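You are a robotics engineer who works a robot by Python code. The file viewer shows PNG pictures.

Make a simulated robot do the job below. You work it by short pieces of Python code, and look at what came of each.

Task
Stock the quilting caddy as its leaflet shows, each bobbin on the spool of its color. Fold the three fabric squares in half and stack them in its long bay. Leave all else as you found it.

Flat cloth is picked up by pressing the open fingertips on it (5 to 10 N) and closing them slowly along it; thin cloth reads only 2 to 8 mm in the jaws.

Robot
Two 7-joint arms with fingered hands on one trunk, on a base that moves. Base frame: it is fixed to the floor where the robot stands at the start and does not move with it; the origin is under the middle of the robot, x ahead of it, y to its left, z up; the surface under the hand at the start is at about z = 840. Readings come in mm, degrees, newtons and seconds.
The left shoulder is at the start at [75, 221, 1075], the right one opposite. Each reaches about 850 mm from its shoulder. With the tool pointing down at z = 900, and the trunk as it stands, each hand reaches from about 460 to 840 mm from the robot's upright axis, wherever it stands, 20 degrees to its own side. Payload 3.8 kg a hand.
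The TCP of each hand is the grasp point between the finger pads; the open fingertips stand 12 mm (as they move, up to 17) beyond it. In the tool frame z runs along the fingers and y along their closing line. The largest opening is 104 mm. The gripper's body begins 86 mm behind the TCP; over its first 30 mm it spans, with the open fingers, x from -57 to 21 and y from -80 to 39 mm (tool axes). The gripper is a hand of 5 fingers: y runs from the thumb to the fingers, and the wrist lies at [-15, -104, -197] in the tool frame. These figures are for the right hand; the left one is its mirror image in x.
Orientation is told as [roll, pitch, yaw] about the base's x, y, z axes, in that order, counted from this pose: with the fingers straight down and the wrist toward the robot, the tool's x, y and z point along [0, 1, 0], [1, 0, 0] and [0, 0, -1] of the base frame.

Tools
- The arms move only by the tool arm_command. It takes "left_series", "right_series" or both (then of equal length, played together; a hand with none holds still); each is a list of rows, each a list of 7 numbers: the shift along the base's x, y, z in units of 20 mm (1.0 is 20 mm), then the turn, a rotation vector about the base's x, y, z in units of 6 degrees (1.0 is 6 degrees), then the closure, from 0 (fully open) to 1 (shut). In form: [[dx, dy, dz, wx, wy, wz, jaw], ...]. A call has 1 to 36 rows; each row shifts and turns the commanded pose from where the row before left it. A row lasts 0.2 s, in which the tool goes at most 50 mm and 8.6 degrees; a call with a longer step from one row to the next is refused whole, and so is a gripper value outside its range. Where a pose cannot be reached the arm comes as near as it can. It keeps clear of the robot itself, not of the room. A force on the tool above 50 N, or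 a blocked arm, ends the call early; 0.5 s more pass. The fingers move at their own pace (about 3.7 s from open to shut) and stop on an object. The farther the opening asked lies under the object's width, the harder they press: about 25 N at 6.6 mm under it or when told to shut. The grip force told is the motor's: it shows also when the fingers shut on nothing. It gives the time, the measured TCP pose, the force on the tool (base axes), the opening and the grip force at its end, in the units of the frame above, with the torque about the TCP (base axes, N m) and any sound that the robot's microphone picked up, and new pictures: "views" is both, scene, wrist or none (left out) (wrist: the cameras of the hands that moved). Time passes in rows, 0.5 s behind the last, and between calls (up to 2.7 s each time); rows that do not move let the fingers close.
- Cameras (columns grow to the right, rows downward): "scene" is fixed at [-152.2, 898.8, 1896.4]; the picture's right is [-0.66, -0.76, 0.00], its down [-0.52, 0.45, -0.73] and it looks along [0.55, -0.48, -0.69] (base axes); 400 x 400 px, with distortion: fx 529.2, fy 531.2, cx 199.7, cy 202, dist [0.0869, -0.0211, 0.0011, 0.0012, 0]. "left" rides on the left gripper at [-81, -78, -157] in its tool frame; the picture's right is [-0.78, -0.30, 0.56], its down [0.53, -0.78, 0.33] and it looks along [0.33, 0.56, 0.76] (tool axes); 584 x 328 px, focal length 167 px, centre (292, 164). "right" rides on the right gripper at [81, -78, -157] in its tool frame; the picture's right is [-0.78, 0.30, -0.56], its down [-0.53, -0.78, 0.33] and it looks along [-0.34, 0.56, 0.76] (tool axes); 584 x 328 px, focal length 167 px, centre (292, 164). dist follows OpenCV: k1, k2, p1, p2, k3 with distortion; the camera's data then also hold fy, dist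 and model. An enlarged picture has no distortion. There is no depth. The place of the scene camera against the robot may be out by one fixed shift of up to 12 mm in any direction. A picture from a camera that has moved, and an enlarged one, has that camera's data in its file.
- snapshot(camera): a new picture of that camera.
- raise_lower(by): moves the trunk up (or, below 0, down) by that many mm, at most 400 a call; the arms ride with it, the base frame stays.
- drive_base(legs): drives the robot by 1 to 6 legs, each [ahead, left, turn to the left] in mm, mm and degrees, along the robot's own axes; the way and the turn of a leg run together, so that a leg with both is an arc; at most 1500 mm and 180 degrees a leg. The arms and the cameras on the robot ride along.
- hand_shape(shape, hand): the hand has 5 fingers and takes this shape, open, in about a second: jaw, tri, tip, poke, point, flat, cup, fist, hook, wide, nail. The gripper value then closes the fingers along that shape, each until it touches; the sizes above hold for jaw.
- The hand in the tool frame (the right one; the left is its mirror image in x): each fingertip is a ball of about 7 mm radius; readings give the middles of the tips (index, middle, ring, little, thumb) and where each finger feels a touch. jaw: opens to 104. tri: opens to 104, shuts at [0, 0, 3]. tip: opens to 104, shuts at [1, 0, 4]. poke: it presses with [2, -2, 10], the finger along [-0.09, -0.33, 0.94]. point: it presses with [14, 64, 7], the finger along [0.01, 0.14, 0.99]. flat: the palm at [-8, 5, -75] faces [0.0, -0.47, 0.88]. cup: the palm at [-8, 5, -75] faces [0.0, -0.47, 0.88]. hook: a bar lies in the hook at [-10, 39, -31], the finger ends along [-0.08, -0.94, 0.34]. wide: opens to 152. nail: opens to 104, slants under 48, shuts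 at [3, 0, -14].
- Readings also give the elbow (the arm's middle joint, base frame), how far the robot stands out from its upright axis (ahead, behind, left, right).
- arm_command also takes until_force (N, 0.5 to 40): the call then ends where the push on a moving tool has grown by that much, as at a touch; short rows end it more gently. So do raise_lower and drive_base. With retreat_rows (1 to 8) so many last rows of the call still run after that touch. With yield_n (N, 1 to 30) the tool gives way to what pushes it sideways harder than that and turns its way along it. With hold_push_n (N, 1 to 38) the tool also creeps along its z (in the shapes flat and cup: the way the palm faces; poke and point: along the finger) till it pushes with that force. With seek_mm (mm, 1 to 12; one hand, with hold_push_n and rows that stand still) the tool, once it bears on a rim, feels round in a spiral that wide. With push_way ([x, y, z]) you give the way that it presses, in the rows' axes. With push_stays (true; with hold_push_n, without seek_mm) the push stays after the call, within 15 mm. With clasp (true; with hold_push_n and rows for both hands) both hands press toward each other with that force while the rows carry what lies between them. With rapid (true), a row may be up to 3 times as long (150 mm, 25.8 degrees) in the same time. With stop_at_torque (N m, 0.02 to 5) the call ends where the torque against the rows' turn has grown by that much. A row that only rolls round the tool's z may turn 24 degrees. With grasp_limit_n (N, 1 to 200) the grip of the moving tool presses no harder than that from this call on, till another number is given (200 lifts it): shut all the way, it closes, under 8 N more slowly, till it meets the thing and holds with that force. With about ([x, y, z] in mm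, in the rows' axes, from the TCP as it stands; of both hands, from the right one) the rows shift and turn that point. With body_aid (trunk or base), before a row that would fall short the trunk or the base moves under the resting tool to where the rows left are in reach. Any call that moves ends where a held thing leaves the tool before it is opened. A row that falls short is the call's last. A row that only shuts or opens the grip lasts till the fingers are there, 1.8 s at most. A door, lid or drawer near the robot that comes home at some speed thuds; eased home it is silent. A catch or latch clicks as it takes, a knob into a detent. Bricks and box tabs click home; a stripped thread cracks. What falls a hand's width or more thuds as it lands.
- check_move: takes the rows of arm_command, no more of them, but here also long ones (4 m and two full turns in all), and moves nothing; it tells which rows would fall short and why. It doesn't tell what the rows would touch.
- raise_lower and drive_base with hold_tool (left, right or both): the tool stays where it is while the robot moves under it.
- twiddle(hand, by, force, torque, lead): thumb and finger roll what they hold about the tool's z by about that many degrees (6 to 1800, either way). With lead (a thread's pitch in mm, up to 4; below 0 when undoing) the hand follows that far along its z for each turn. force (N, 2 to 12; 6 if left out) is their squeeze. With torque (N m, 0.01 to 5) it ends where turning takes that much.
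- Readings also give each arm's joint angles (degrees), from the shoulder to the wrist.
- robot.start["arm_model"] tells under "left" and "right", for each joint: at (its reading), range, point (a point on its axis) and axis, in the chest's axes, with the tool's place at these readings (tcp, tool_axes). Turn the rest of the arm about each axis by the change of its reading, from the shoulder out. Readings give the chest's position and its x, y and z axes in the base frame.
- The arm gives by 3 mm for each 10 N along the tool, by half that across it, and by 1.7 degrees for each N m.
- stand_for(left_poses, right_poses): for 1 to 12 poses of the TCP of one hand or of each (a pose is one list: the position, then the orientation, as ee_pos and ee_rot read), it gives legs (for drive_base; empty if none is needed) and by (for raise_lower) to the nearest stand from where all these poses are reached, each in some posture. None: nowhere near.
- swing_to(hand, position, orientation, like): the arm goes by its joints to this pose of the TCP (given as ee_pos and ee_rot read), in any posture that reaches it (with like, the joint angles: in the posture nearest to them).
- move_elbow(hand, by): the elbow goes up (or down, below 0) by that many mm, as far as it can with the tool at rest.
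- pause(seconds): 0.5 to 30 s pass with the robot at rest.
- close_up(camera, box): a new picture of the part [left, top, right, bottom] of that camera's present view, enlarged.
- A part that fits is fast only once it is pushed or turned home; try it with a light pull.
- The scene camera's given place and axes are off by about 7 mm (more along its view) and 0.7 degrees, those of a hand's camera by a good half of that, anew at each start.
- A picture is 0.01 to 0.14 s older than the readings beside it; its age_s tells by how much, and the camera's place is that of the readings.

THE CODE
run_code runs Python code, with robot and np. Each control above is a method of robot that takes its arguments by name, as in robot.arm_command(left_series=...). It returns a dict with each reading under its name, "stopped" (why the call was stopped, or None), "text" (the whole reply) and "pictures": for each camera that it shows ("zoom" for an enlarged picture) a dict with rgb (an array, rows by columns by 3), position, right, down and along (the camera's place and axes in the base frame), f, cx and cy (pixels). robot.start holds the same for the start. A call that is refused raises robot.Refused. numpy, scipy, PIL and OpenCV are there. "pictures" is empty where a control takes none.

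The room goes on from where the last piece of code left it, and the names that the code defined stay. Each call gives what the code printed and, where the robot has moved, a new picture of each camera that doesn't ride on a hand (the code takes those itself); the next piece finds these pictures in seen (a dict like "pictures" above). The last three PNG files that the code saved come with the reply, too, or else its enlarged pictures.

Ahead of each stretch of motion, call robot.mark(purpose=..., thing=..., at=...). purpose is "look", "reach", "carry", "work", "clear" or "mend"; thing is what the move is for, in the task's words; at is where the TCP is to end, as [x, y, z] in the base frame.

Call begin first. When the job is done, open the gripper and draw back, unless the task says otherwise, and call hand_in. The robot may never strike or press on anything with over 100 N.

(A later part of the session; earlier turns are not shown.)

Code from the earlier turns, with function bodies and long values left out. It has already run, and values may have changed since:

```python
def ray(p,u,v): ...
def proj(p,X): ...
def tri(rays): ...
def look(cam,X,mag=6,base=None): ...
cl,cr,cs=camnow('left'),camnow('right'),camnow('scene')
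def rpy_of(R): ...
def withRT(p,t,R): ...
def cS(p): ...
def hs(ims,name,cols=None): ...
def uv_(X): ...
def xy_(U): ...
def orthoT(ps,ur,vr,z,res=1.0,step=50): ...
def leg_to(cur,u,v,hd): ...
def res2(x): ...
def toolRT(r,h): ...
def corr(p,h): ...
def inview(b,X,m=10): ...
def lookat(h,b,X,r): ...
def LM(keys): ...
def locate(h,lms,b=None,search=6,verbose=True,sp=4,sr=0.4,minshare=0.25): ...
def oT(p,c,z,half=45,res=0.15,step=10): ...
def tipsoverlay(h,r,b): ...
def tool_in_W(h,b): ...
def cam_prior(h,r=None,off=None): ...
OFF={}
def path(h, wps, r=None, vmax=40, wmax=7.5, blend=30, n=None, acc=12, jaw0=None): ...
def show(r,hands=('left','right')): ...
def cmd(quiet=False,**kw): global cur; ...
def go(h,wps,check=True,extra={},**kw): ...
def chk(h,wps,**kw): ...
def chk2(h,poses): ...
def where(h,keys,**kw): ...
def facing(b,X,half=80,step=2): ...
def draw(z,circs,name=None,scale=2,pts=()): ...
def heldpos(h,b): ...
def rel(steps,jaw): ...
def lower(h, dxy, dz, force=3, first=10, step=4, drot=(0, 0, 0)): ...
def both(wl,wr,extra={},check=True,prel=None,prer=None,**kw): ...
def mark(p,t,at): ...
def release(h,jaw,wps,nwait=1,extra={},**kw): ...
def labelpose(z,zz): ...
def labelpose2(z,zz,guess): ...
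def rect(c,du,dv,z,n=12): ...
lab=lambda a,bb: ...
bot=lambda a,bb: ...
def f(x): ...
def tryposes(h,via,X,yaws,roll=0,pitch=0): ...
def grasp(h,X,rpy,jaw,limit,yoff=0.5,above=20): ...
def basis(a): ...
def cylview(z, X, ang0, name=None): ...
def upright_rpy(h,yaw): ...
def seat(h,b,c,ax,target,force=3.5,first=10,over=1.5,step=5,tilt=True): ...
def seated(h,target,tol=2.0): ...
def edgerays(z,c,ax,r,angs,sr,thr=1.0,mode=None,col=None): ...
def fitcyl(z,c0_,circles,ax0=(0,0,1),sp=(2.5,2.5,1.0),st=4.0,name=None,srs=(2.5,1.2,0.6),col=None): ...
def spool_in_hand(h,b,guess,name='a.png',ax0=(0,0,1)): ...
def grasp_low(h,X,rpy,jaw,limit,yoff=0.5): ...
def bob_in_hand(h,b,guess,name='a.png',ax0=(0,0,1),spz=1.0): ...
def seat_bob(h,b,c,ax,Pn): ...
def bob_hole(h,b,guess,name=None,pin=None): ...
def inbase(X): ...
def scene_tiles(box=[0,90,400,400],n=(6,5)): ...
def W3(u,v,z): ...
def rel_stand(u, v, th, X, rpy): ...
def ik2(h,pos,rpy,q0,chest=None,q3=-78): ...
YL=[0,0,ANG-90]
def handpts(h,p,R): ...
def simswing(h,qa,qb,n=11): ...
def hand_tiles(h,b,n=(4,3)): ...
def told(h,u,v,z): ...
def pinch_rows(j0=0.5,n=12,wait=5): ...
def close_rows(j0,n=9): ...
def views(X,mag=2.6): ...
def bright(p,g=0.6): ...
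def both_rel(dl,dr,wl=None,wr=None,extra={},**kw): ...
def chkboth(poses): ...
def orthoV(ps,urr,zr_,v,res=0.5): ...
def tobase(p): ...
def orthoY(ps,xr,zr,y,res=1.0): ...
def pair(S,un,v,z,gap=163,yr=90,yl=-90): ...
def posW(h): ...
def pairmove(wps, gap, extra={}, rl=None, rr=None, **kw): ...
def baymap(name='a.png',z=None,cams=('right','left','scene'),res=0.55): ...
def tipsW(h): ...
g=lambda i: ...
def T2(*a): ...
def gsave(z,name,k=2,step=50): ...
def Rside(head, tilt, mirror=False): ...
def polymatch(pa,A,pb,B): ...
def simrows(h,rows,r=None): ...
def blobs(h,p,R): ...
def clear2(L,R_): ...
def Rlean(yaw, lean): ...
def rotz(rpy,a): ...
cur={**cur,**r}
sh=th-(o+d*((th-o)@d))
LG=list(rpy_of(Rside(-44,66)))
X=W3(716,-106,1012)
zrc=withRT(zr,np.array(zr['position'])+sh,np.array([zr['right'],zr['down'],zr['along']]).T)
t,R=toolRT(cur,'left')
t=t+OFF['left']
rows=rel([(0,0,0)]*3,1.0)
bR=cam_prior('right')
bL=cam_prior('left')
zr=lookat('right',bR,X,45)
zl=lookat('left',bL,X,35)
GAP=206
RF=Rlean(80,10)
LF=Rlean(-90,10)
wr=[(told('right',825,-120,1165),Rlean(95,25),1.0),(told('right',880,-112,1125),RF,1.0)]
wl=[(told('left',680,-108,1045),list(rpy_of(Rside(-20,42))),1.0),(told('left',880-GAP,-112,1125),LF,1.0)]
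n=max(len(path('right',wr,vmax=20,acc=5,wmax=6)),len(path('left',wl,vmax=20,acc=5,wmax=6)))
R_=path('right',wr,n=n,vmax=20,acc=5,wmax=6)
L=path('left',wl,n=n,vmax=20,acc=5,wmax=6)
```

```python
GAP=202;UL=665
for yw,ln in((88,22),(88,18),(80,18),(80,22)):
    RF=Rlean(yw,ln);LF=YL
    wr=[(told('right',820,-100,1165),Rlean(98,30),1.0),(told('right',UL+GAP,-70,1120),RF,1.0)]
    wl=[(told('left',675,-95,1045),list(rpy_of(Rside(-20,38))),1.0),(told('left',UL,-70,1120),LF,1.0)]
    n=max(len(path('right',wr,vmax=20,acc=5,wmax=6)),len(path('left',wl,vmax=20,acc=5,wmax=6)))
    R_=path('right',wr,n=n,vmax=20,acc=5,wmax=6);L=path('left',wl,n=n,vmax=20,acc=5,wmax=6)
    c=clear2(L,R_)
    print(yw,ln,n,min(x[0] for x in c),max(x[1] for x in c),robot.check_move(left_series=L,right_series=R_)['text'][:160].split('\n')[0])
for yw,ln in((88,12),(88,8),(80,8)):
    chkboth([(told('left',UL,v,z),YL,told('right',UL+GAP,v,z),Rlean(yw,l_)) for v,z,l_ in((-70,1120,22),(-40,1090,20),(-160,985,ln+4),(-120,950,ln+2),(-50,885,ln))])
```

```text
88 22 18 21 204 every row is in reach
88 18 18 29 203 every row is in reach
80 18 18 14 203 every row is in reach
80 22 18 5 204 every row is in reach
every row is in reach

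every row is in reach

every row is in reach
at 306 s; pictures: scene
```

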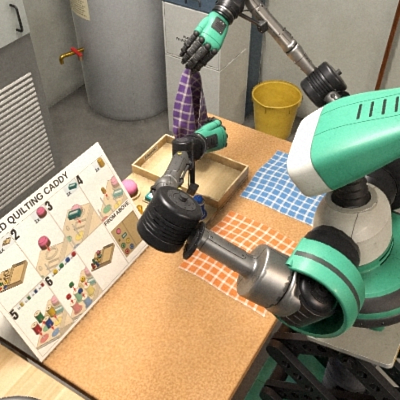

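```python
RF=Rlean(89,18);LF=Rlean(-90,6)
wr=[(told('right',820,-108,1168),Rlean(98,29),1.0),(told('right',UL+GAP,-80,1122),RF,1.0)]
wl=[(told('left',675,-100,1052),list(rpy_of(Rside(-20,40))),1.0),(told('left',UL,-80,1122),LF,1.0)]
n=18
R_=path('right',wr,n=n,vmax=20,acc=5,wmax=6);L=path('left',wl,n=n,vmax=20,acc=5,wmax=6)
c=clear2(L,R_);t=robot.check_move(left_series=L,right_series=R_)['text'];print(c,t[:100])
if t.startswith('every'):
    mark('mend','purple fabric square',W3(UL,-80,1122))
    r=cmd(left_series=L,right_series=R_)
    print(posW('left'),posW('right'))
    views(W3(770,-80,1000),3)
```

```text
[(132, 191), (130, 190), (126, 188), (121, 185), (114, 182), (109, 180), (107, 179), (107, 180), (109, 180), (108, 180), (99, 180), (85, 180), (72, 181), (61, 184), (51, 188), (43, 194), (39, 198), (37, 201), (36, 202)] every row is in reach
left fingertips at the last pose, as now bent (base frame): [[653.0, 104.0, 11
t 309.8 stopped None {}
  left [658.9, 111.2, 1124.9] [6.2, 0.0, -73.8] F [5.1, 1.2, 0.1] open 0.0 grip 19.5 elbow [337.2, 372.9, 1316.2] q [161.7, -1.3, -129.3, 71.8, 1.0, 56.5, 127.9]
  right [858.1, 166.1, 1120.2] [-17.7, -0.1, 105.3] F [-4.4, -1.2, 0.7] open 0.0 grip 20.1 elbow [574.1, -66.1, 1162.0] q [117.8, 20.0, -63.7, 34.6, 103.0, -92.0, -72.9]
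  * left joints allow a turn about the tool's z of: [50.0, -30.0]
  * right joints allow a turn about the tool's z of: [90.0, 0.0]
[ 666.75  -79.72 1122.21] [ 865.78  -79.05 1121.78]
at 312 s; pictures: scene, a.png, b.png
```

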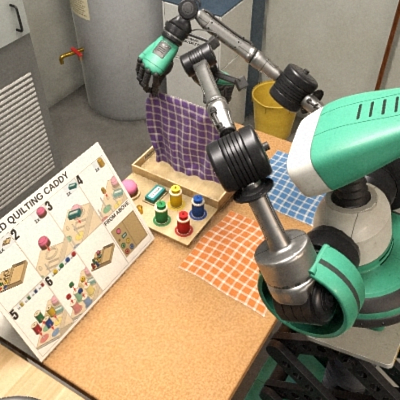

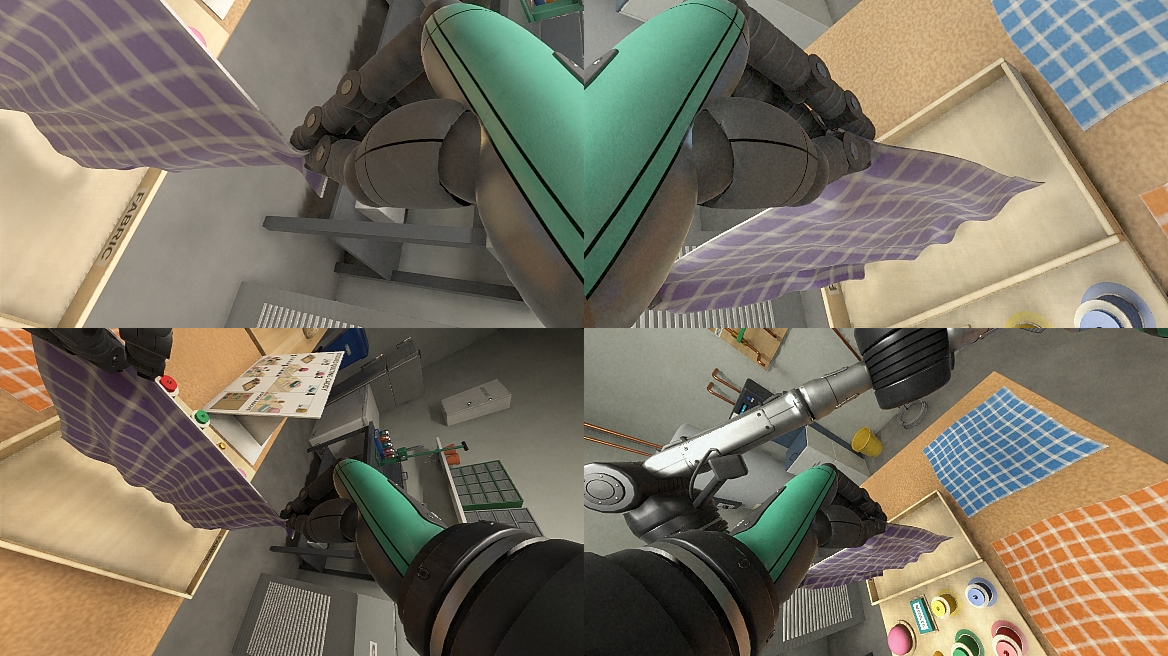

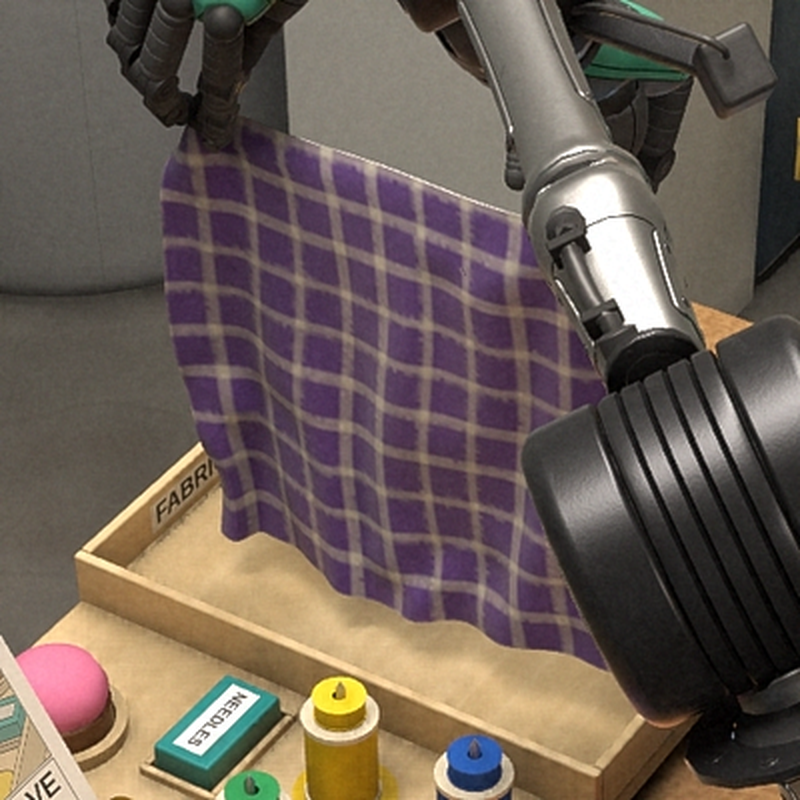

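```python
bR=cam_prior('right');bL=cam_prior('left')
X=W3(770,-80,900)
zr=lookat('right',bR,X,135);zl=lookat('left',bL,X,135);zs=cS(look('scene',W3(775,-80,900),4.2,cS(cs)))
gsave(zr,'a.png');gsave(zl,'b.png');gsave(zs,'c.png')
```

```text
at 312 s; pictures: a.png, b.png, c.png
```

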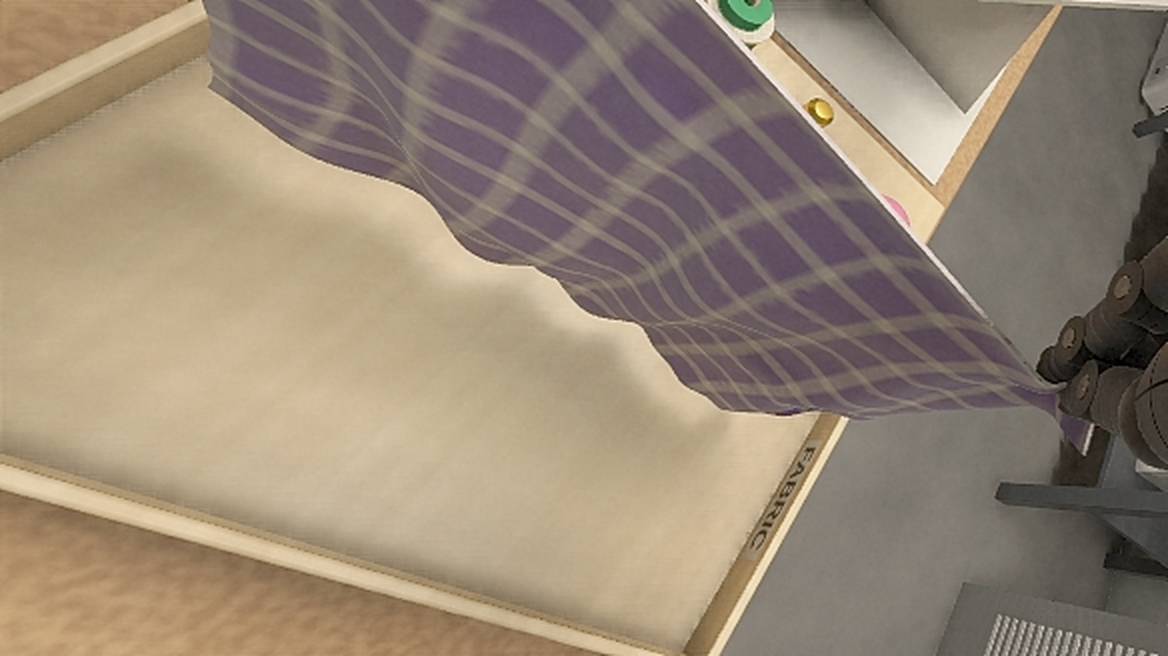

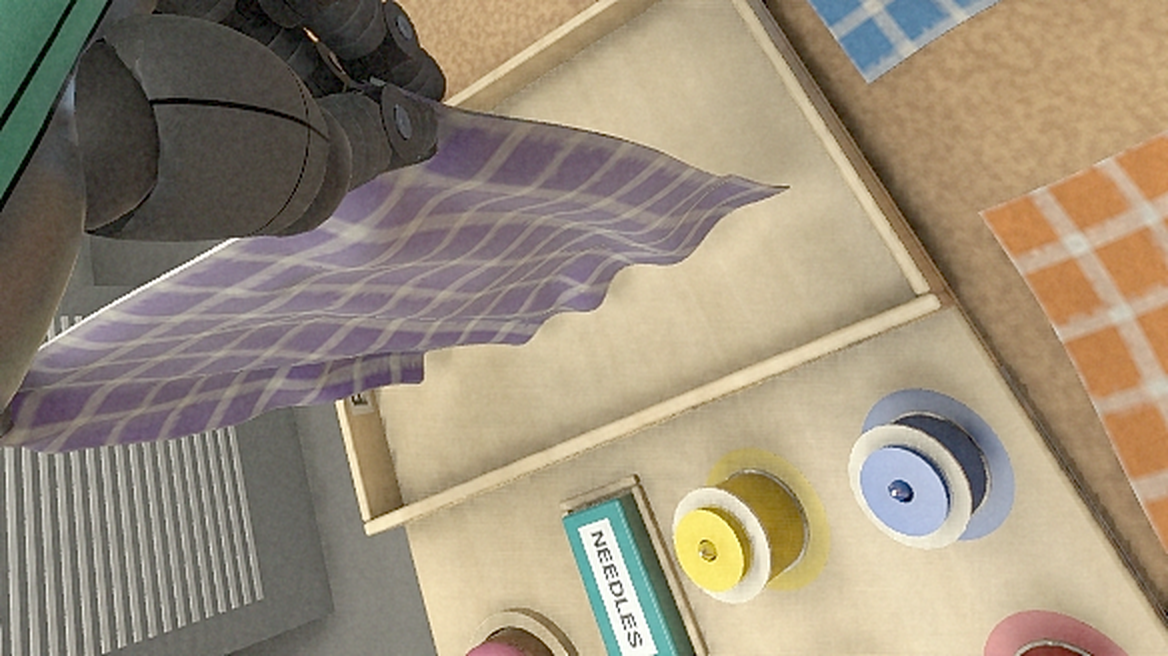

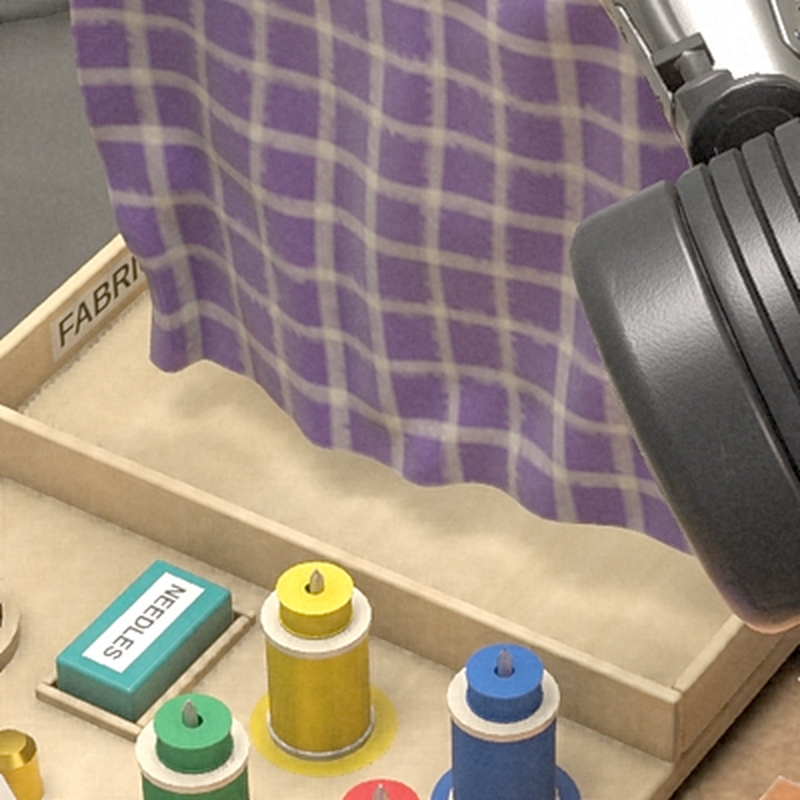

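```python
print('C2');T2((zr,208,88),(zl,790,187))
print('C3');T2((zl,423,382),(zs,157,368))
polymatch(zs,[(200,360),(260,385),(320,445),(420,485),(480,483),(550,520),(620,528),(690,552)],zl,[(423,382),(423,352),(470,343),(530,343),(555,312),(595,310),(622,266),(680,263),(725,213),(790,187)])
print('C4 tip',end=' ');o,d=ray(zr,1085/2,455/2);print([uv_(o+d*t).round() for t in(180,190,200,210)])
```

```text
C2
[646.56 -74.07 888.68] ([3.2969750084164877, 3.296975008416484],)
C3
[865.92 -66.19 881.76] ([3.295337588653888, 3.295337588653623],)
(200, 360) [423. 370.] [851.3 -68.9 893. ] 0.0
(260, 385) [460. 345.] [828.4 -72.8 888.6] 0.2
(320, 445) [523. 343.] [796.6 -62.2 883.3] 0.1
(420, 485) [594. 310.] [754.7 -61.7 884.2] 0.2
(480, 483) [617. 275.] [735.9 -70.6 887.2] 0.1
(550, 520) [683. 260.] [703.5 -63.8 890.5] 0.1
(620, 528) [719. 220.] [680.8 -71.6 891.6] 0.0
(690, 552) [777. 192.] [653.  -70.9 894.4] 0.0
C4 tip [array([ 867., -101., 1131.]), array([ 874.,  -98., 1124.]), array([ 881.,  -94., 1118.]), array([ 888.,  -91., 1112.])]
at 312 s; pictures: none, as the robot has not moved
```

```python
T2((zr,720,408),(zl,423,382));T2((zr,720,408),(zs,152,362));T2((zr,720,408),(zs,170,372))
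X=W3(865,-75,900)
a=lookat('right',bR,X,40);b=lookat('left',bL,X,40);c=cS(look('scene',X,6,cS(cs)))
gsave(a,'a.png');gsave(b,'b.png');gsave(c,'c.png')
```

```text
[865.1  -75.45 865.93] ([10.264674709397507, 10.264674709397344],)
[867.89 -79.99 871.44] ([11.78366649978632, 11.78366649978606],)
[865.09 -81.02 869.  ] ([8.14910192520455, 8.149101925204318],)
at 312 s; pictures: a.png, b.png, c.png
```

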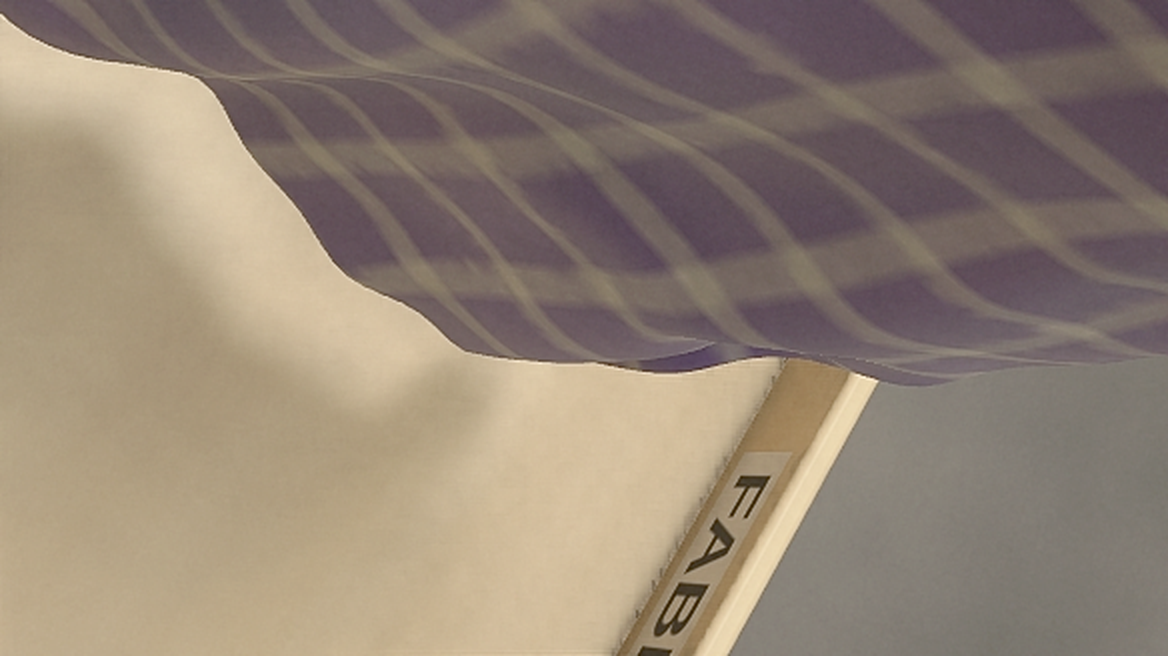

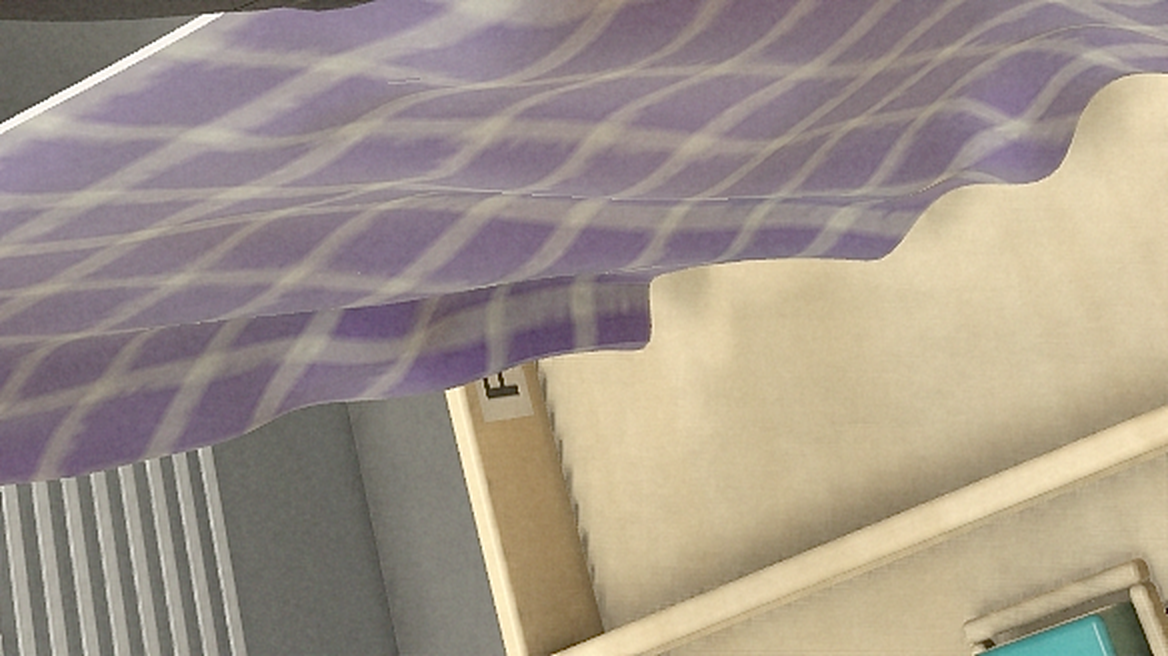

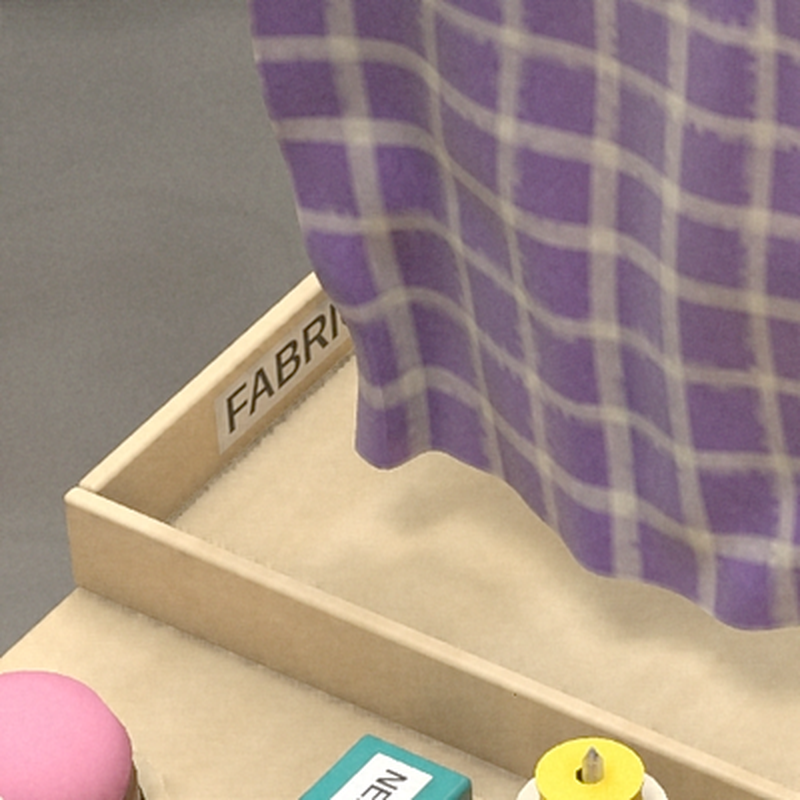

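```python
UL=668;UR=865
def lay(wps,extra={},**kw):
    wl=[(told('left',UL,v,z),Rlean(-90,ll),1.0) for v,z,ll,lr in wps];wr=[(told('right',UR,v,z),Rlean(89,lr),1.0) for v,z,ll,lr in wps]
    n=max(len(path('left',wl,**kw)),len(path('right',wr,**kw)))
    L=path('left',wl,n=n,**kw);R_=path('right',wr,n=n,**kw)
    c=clear2(L,R_);t=robot.check_move(left_series=L,right_series=R_)['text'];print(n,min(x[0] for x in c),t[:300].split('\n')[0])
    return L,R_,t.startswith('every')
L,R_,ok=lay([(-50,1104,6,18),(-54,1090,6,18),(-80,1070,5,17),(-160,990,3,14)],vmax=14,acc=4,blend=8)
if ok:
    mark('mend','purple fabric square',W3(UL,-160,990))
    r=cmd(left_series=L,right_series=R_)
    print(posW('left'),posW('right'))
    baymap('a.png')
    zs=cS(look('scene',W3(775,-100,890),4,cS(cs)));gsave(zs,'b.png')
```

```text
18 33 every row is in reach
t 315.5 stopped None {}
  left [682.2, 35.3, 993.3] [3.1, 0.2, -73.5] F [3.3, 1.3, 0.4] open 0.0 grip 19.6 elbow [428.1, 373.2, 1210.9] q [132.7, -5.4, -108.4, 68.1, -39.5, 49.2, 149.4]
  right [881.5, 88.3, 987.4] [-14.2, -0.6, 105.2] F [-2.9, -1.0, 0.2] open 0.0 grip 20.3 elbow [580.1, -131.1, 1087.0] q [102.1, 33.4, -62.2, 45.6, 104.2, -87.9, -79.8]
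  * left joints allow a turn about the tool's z of: [40.0, -20.0]
  * right joints allow a turn about the tool's z of: [100.0, -10.0]
[ 667.86 -159.11  990.61] [ 866.46 -160.29  988.98]
at 316 s; pictures: scene, a.png, b.png
```

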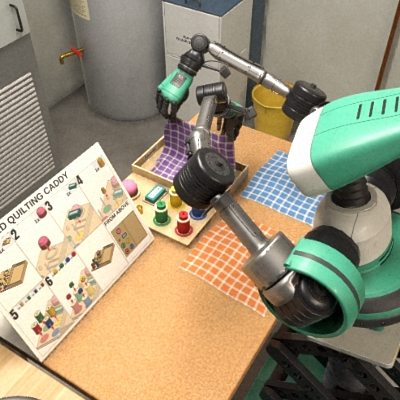

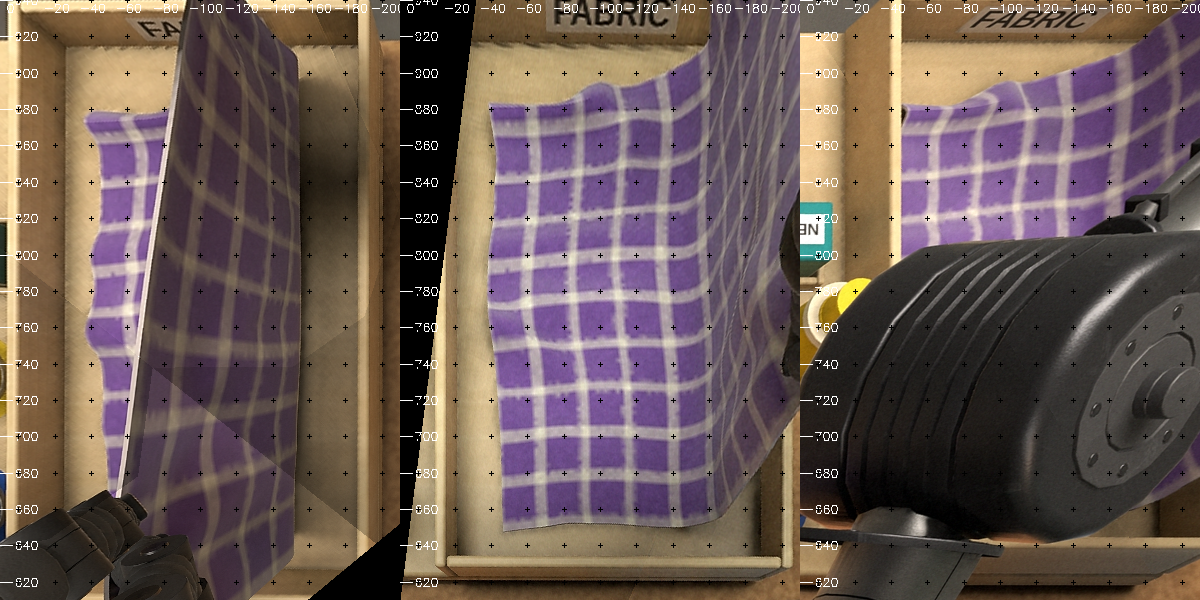

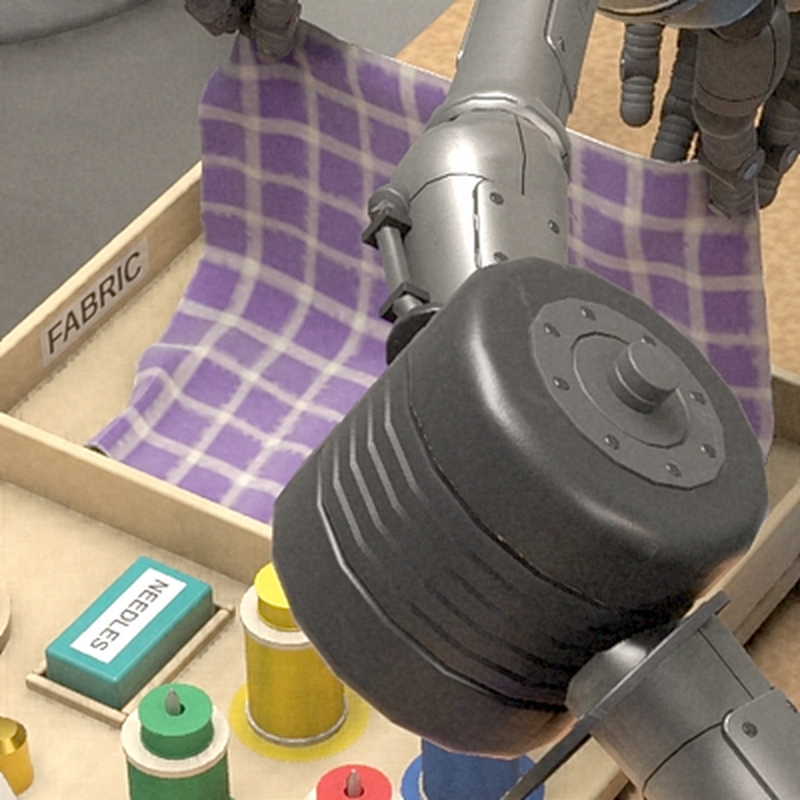

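```python
bR=cam_prior('right');bL=cam_prior('left')
X=W3(875,-60,860)
a=lookat('right',bR,X,35);b=lookat('left',bL,X,35);c=cS(look('scene',X,6,cS(cs)))
gsave(a,'a.png');gsave(b,'b.png');gsave(c,'c.png')
```

```text
at 316 s; pictures: a.png, b.png, c.png
```

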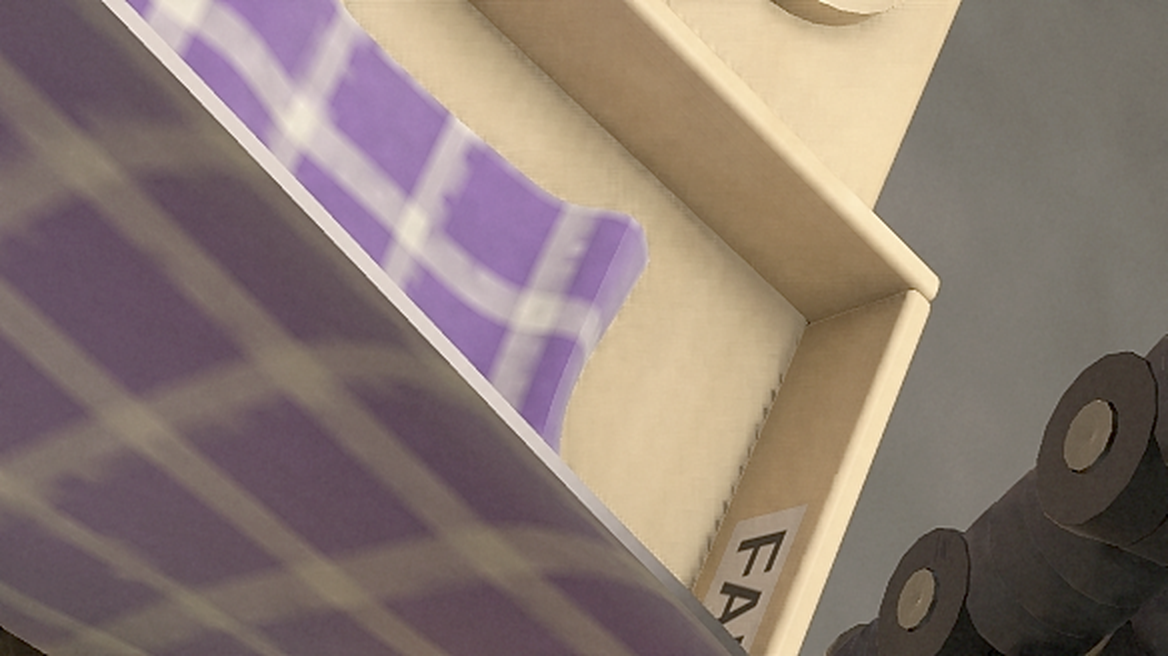

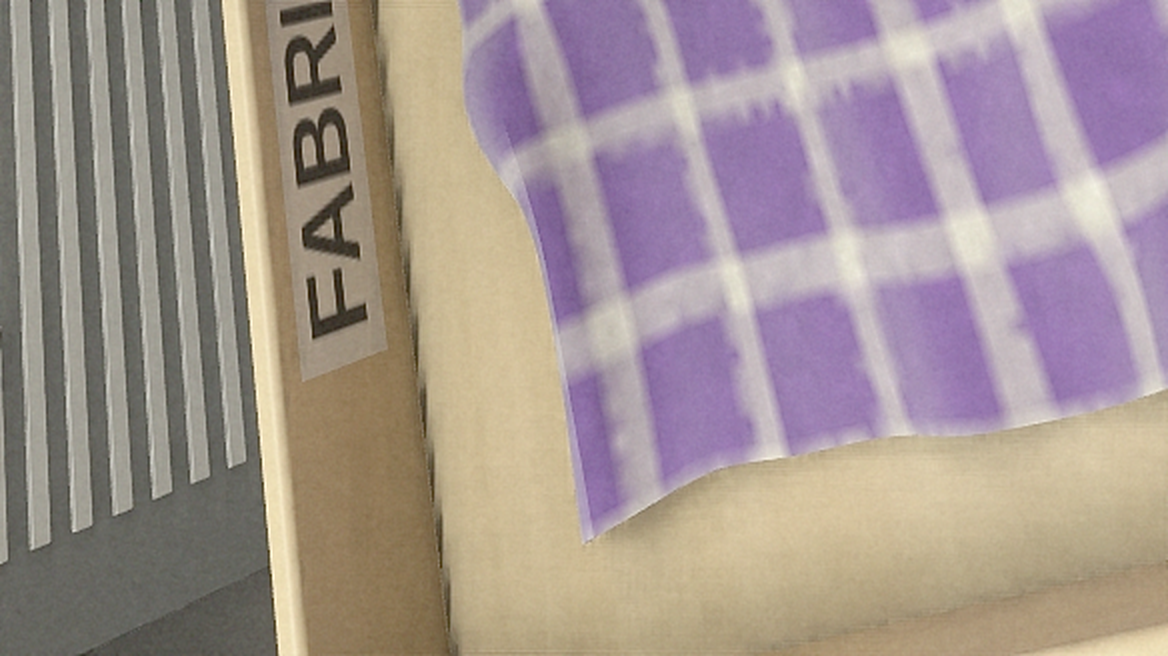

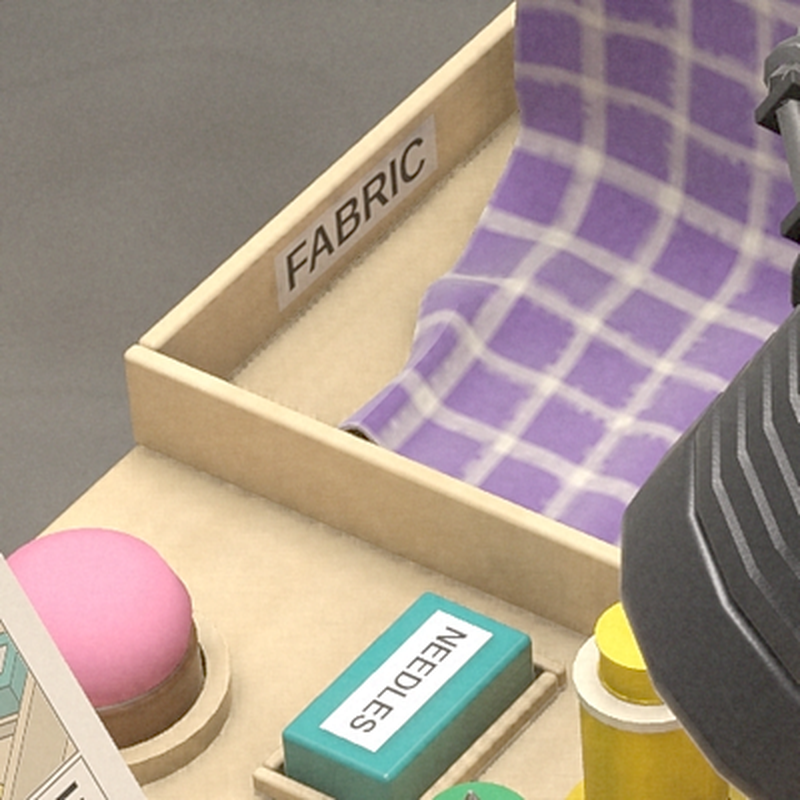

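```python
UL=668;UR=864
L,R_,ok=lay([(-145,974,3,14),(-112,956,2,13),(-82,929,1,12),(-66,900,0,11),(-61,878,0,10)],vmax=14,acc=4,blend=12)
if ok:
    mark('work','purple fabric square',W3(UL,-61,878))
    r=cmd(left_series=L,right_series=R_)
    print(posW('left'),posW('right'))
    baymap('a.png')
    zs=cS(look('scene',W3(775,-100,870),4,cS(cs)));gsave(zs,'b.png')
    bR=cam_prior('right');bL=cam_prior('left')
    hs([g(lookat(h,b_,toolRT(cur,h)[0]+OFF[h],60)['rgb']) for h,b_ in(('right',bR),('left',bL))],'c.png',2)
```

```text
15 39 every row is in reach
t 319.1 stopped None {}
  left [653.7, 128.5, 880.3] [-0.1, -0.3, -73.7] F [1.1, 0.5, 1.4] open 0.0 grip 19.9 elbow [423.9, 470.0, 1162.0] q [122.1, 12.9, -112.5, 88.6, -50.0, 39.6, 147.4]
  right [851.1, 183.3, 877.6] [-10.0, -0.1, 105.4] F [-0.9, -0.4, 0.2] open 0.0 grip 19.7 elbow [582.0, -96.0, 1037.0] q [92.0, 26.6, -65.9, 50.6, 101.9, -76.5, -73.5]
  * left joints allow a turn about the tool's z of: [80.0, -40.0]
  * right joints allow a turn about the tool's z of: [110.0, -20.0]
[666.6  -61.66 877.61] [863.87 -60.58 879.18]
at 320 s; pictures: scene, a.png, b.png, c.png
```

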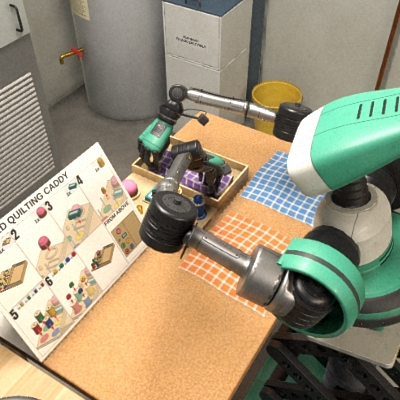

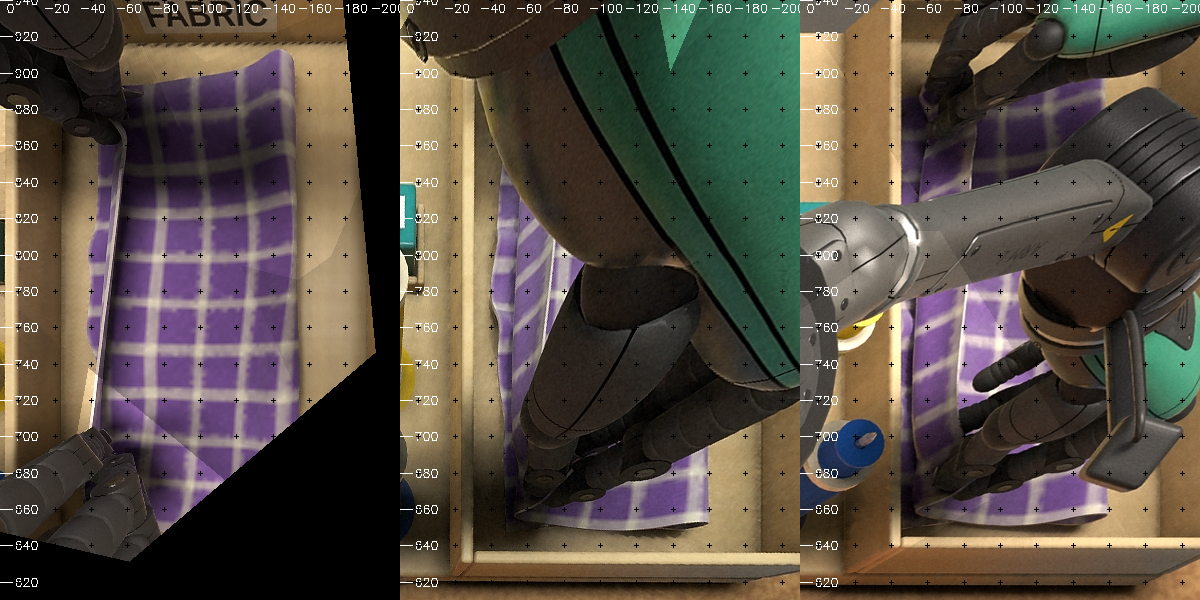

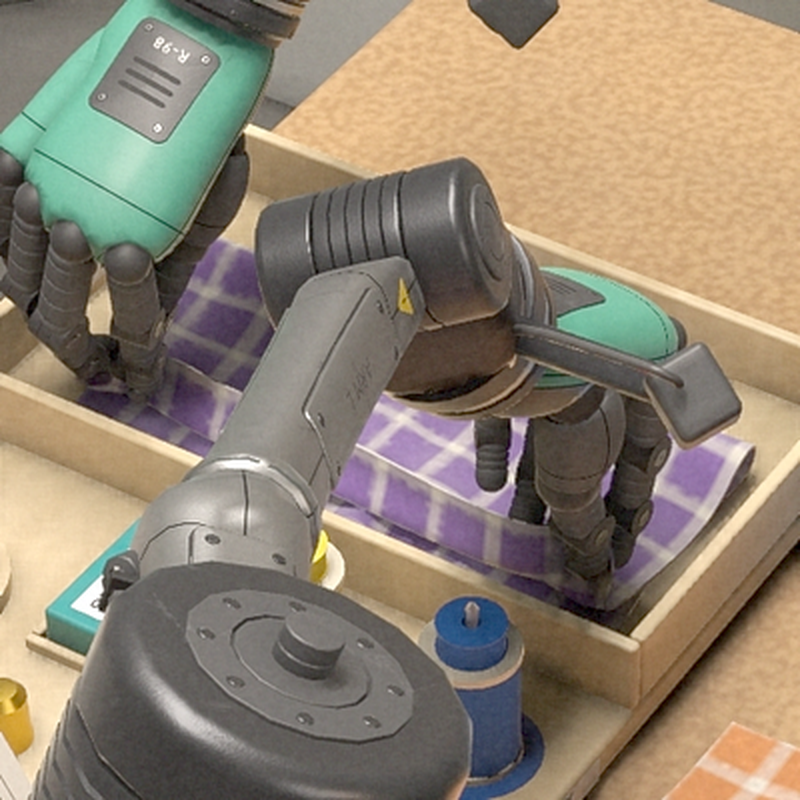

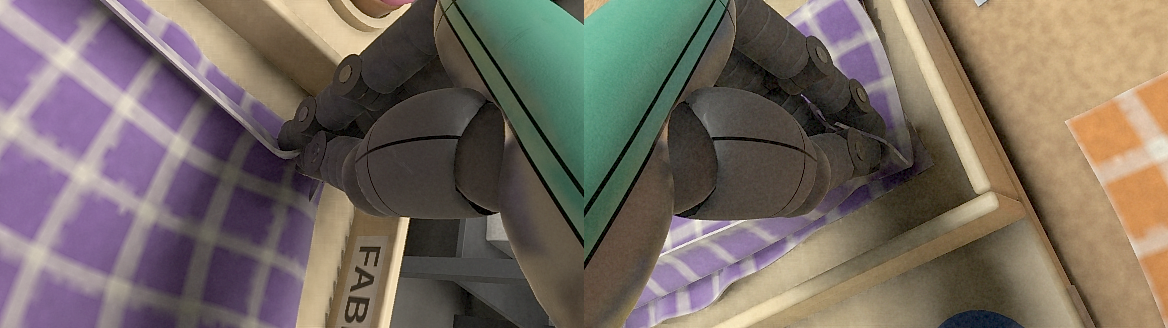

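```python
L,R_,ok=lay([(-76,905,0,10),(-92,924,0,10),(-84,900,0,10),(-77,877,0,10)],vmax=12,acc=4,blend=8)
if ok:
    mark('work','purple fabric square',W3(UL,-77,877))
    r=cmd(left_series=L,right_series=R_)
    print(posW('left'),posW('right'))
    baymap('a.png')
    zs=cS(look('scene',W3(775,-100,870),4,cS(cs)));gsave(zs,'b.png')
```

```text
12 46 every row is in reach
t 322.5 stopped None {}
  left [659.0, 114.1, 879.7] [-0.5, 0.1, -73.8] F [1.2, 0.5, 0.5] open 0.0 grip 19.0 elbow [431.1, 455.1, 1159.9] q [121.5, 9.7, -112.2, 85.4, -49.4, 40.4, 147.7]
  right [856.1, 166.9, 875.6] [-10.0, -0.1, 105.4] F [-0.7, -0.5, 0.4] open 0.0 grip 20.5 elbow [581.0, -103.8, 1037.9] q [92.1, 28.1, -66.3, 50.0, 103.0, -77.0, -75.3]
  * left joints allow a turn about the tool's z of: [70.0, -40.0]
  * right joints allow a turn about the tool's z of: [110.0, -20.0]
[667.65 -76.97 877.01] [864.08 -77.72 877.18]
at 323 s; pictures: scene, a.png, b.png
```

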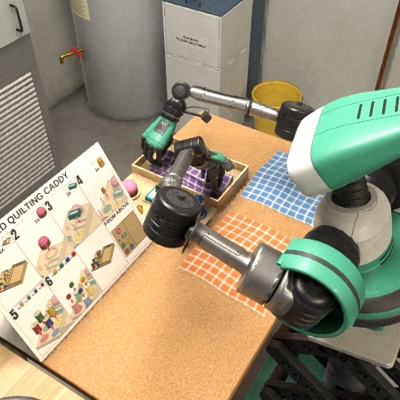

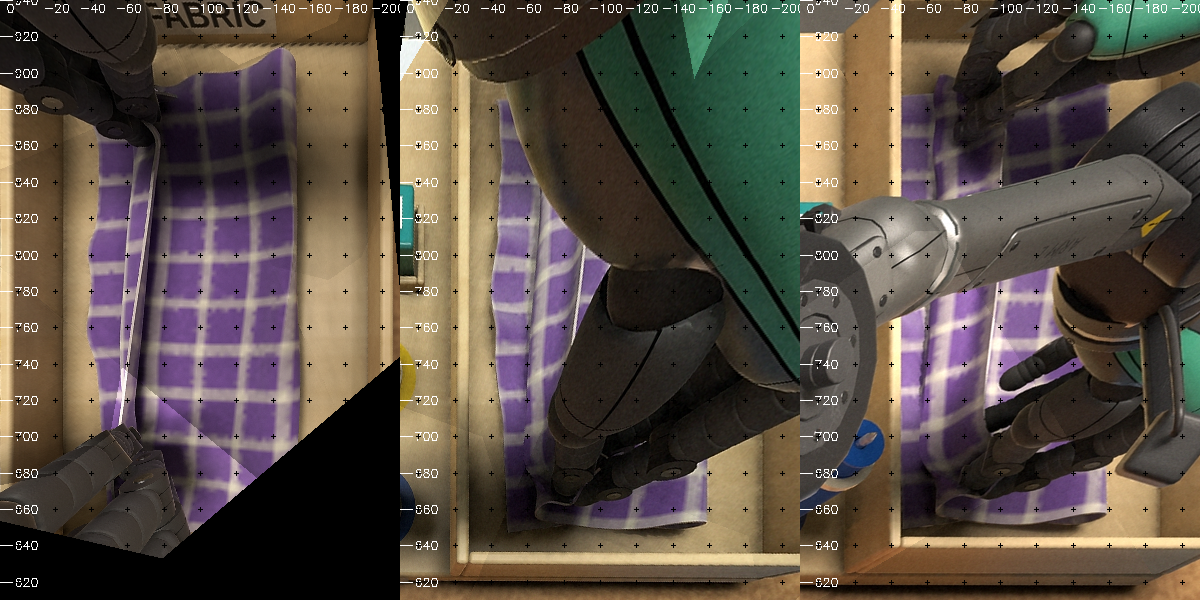

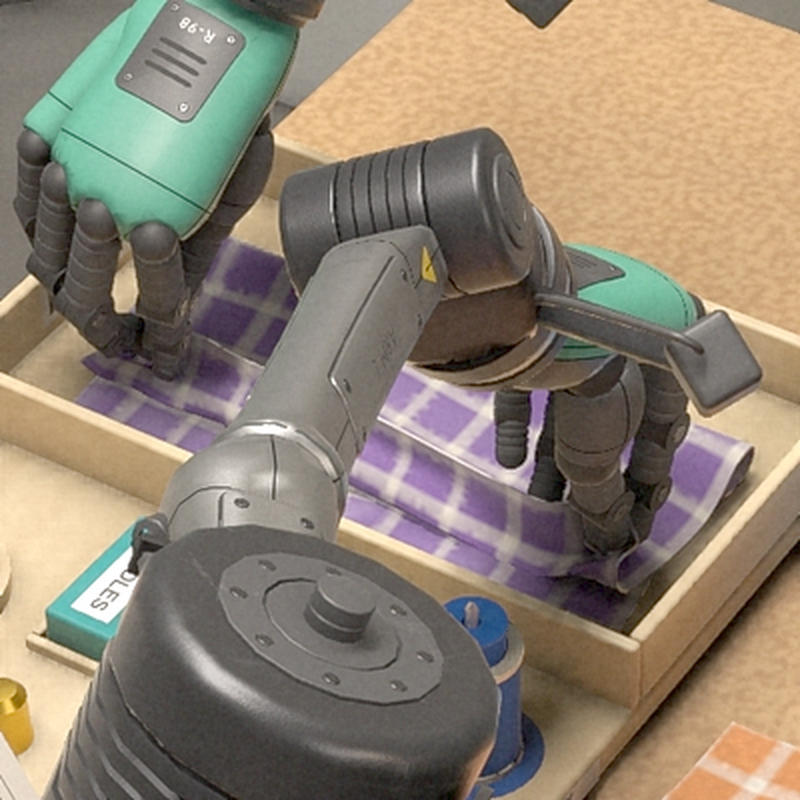

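```python
L,R_,ok=lay([(-88,915,0,10),(-128,964,1,11),(-186,980,2,13),(-190,954,2,13),(-150,957,2,12),(-110,940,1,11),(-80,912,0,10),(-69,877,0,10)],vmax=17,acc=5,blend=7)
if ok:
    mark('mend','purple fabric square',W3(UL,-69,877))
    r=cmd(left_series=L,right_series=R_)
    print(posW('left'),posW('right'))
    baymap('a.png')
    zs=cS(look('scene',W3(775,-100,870),4,cS(cs)));gsave(zs,'b.png')
```

```text
25 40 every row is in reach
t 328.1 stopped None {}
  left [657.8, 121.8, 880.4] [0.4, 0.4, -73.8] F [1.0, 0.9, 1.4] open 0.0 grip 20.6 elbow [431.1, 471.0, 1135.1] q [116.2, 13.1, -105.2, 87.1, -60.5, 44.7, 152.9]
  right [853.8, 175.6, 875.3] [-10.0, -0.1, 105.4] F [-0.2, -0.2, 0.5] open 0.0 grip 20.3 elbow [581.9, -100.1, 1038.9] q [92.8, 27.5, -67.7, 50.3, 103.7, -76.2, -74.5]
  * left joints allow a turn about the tool's z of: [80.0, -10.0]
  * right joints allow a turn about the tool's z of: [110.0, -20.0]
[668.66 -69.24 877.71] [864.31 -68.73 876.88]
at 328 s; pictures: scene, a.png, b.png
```

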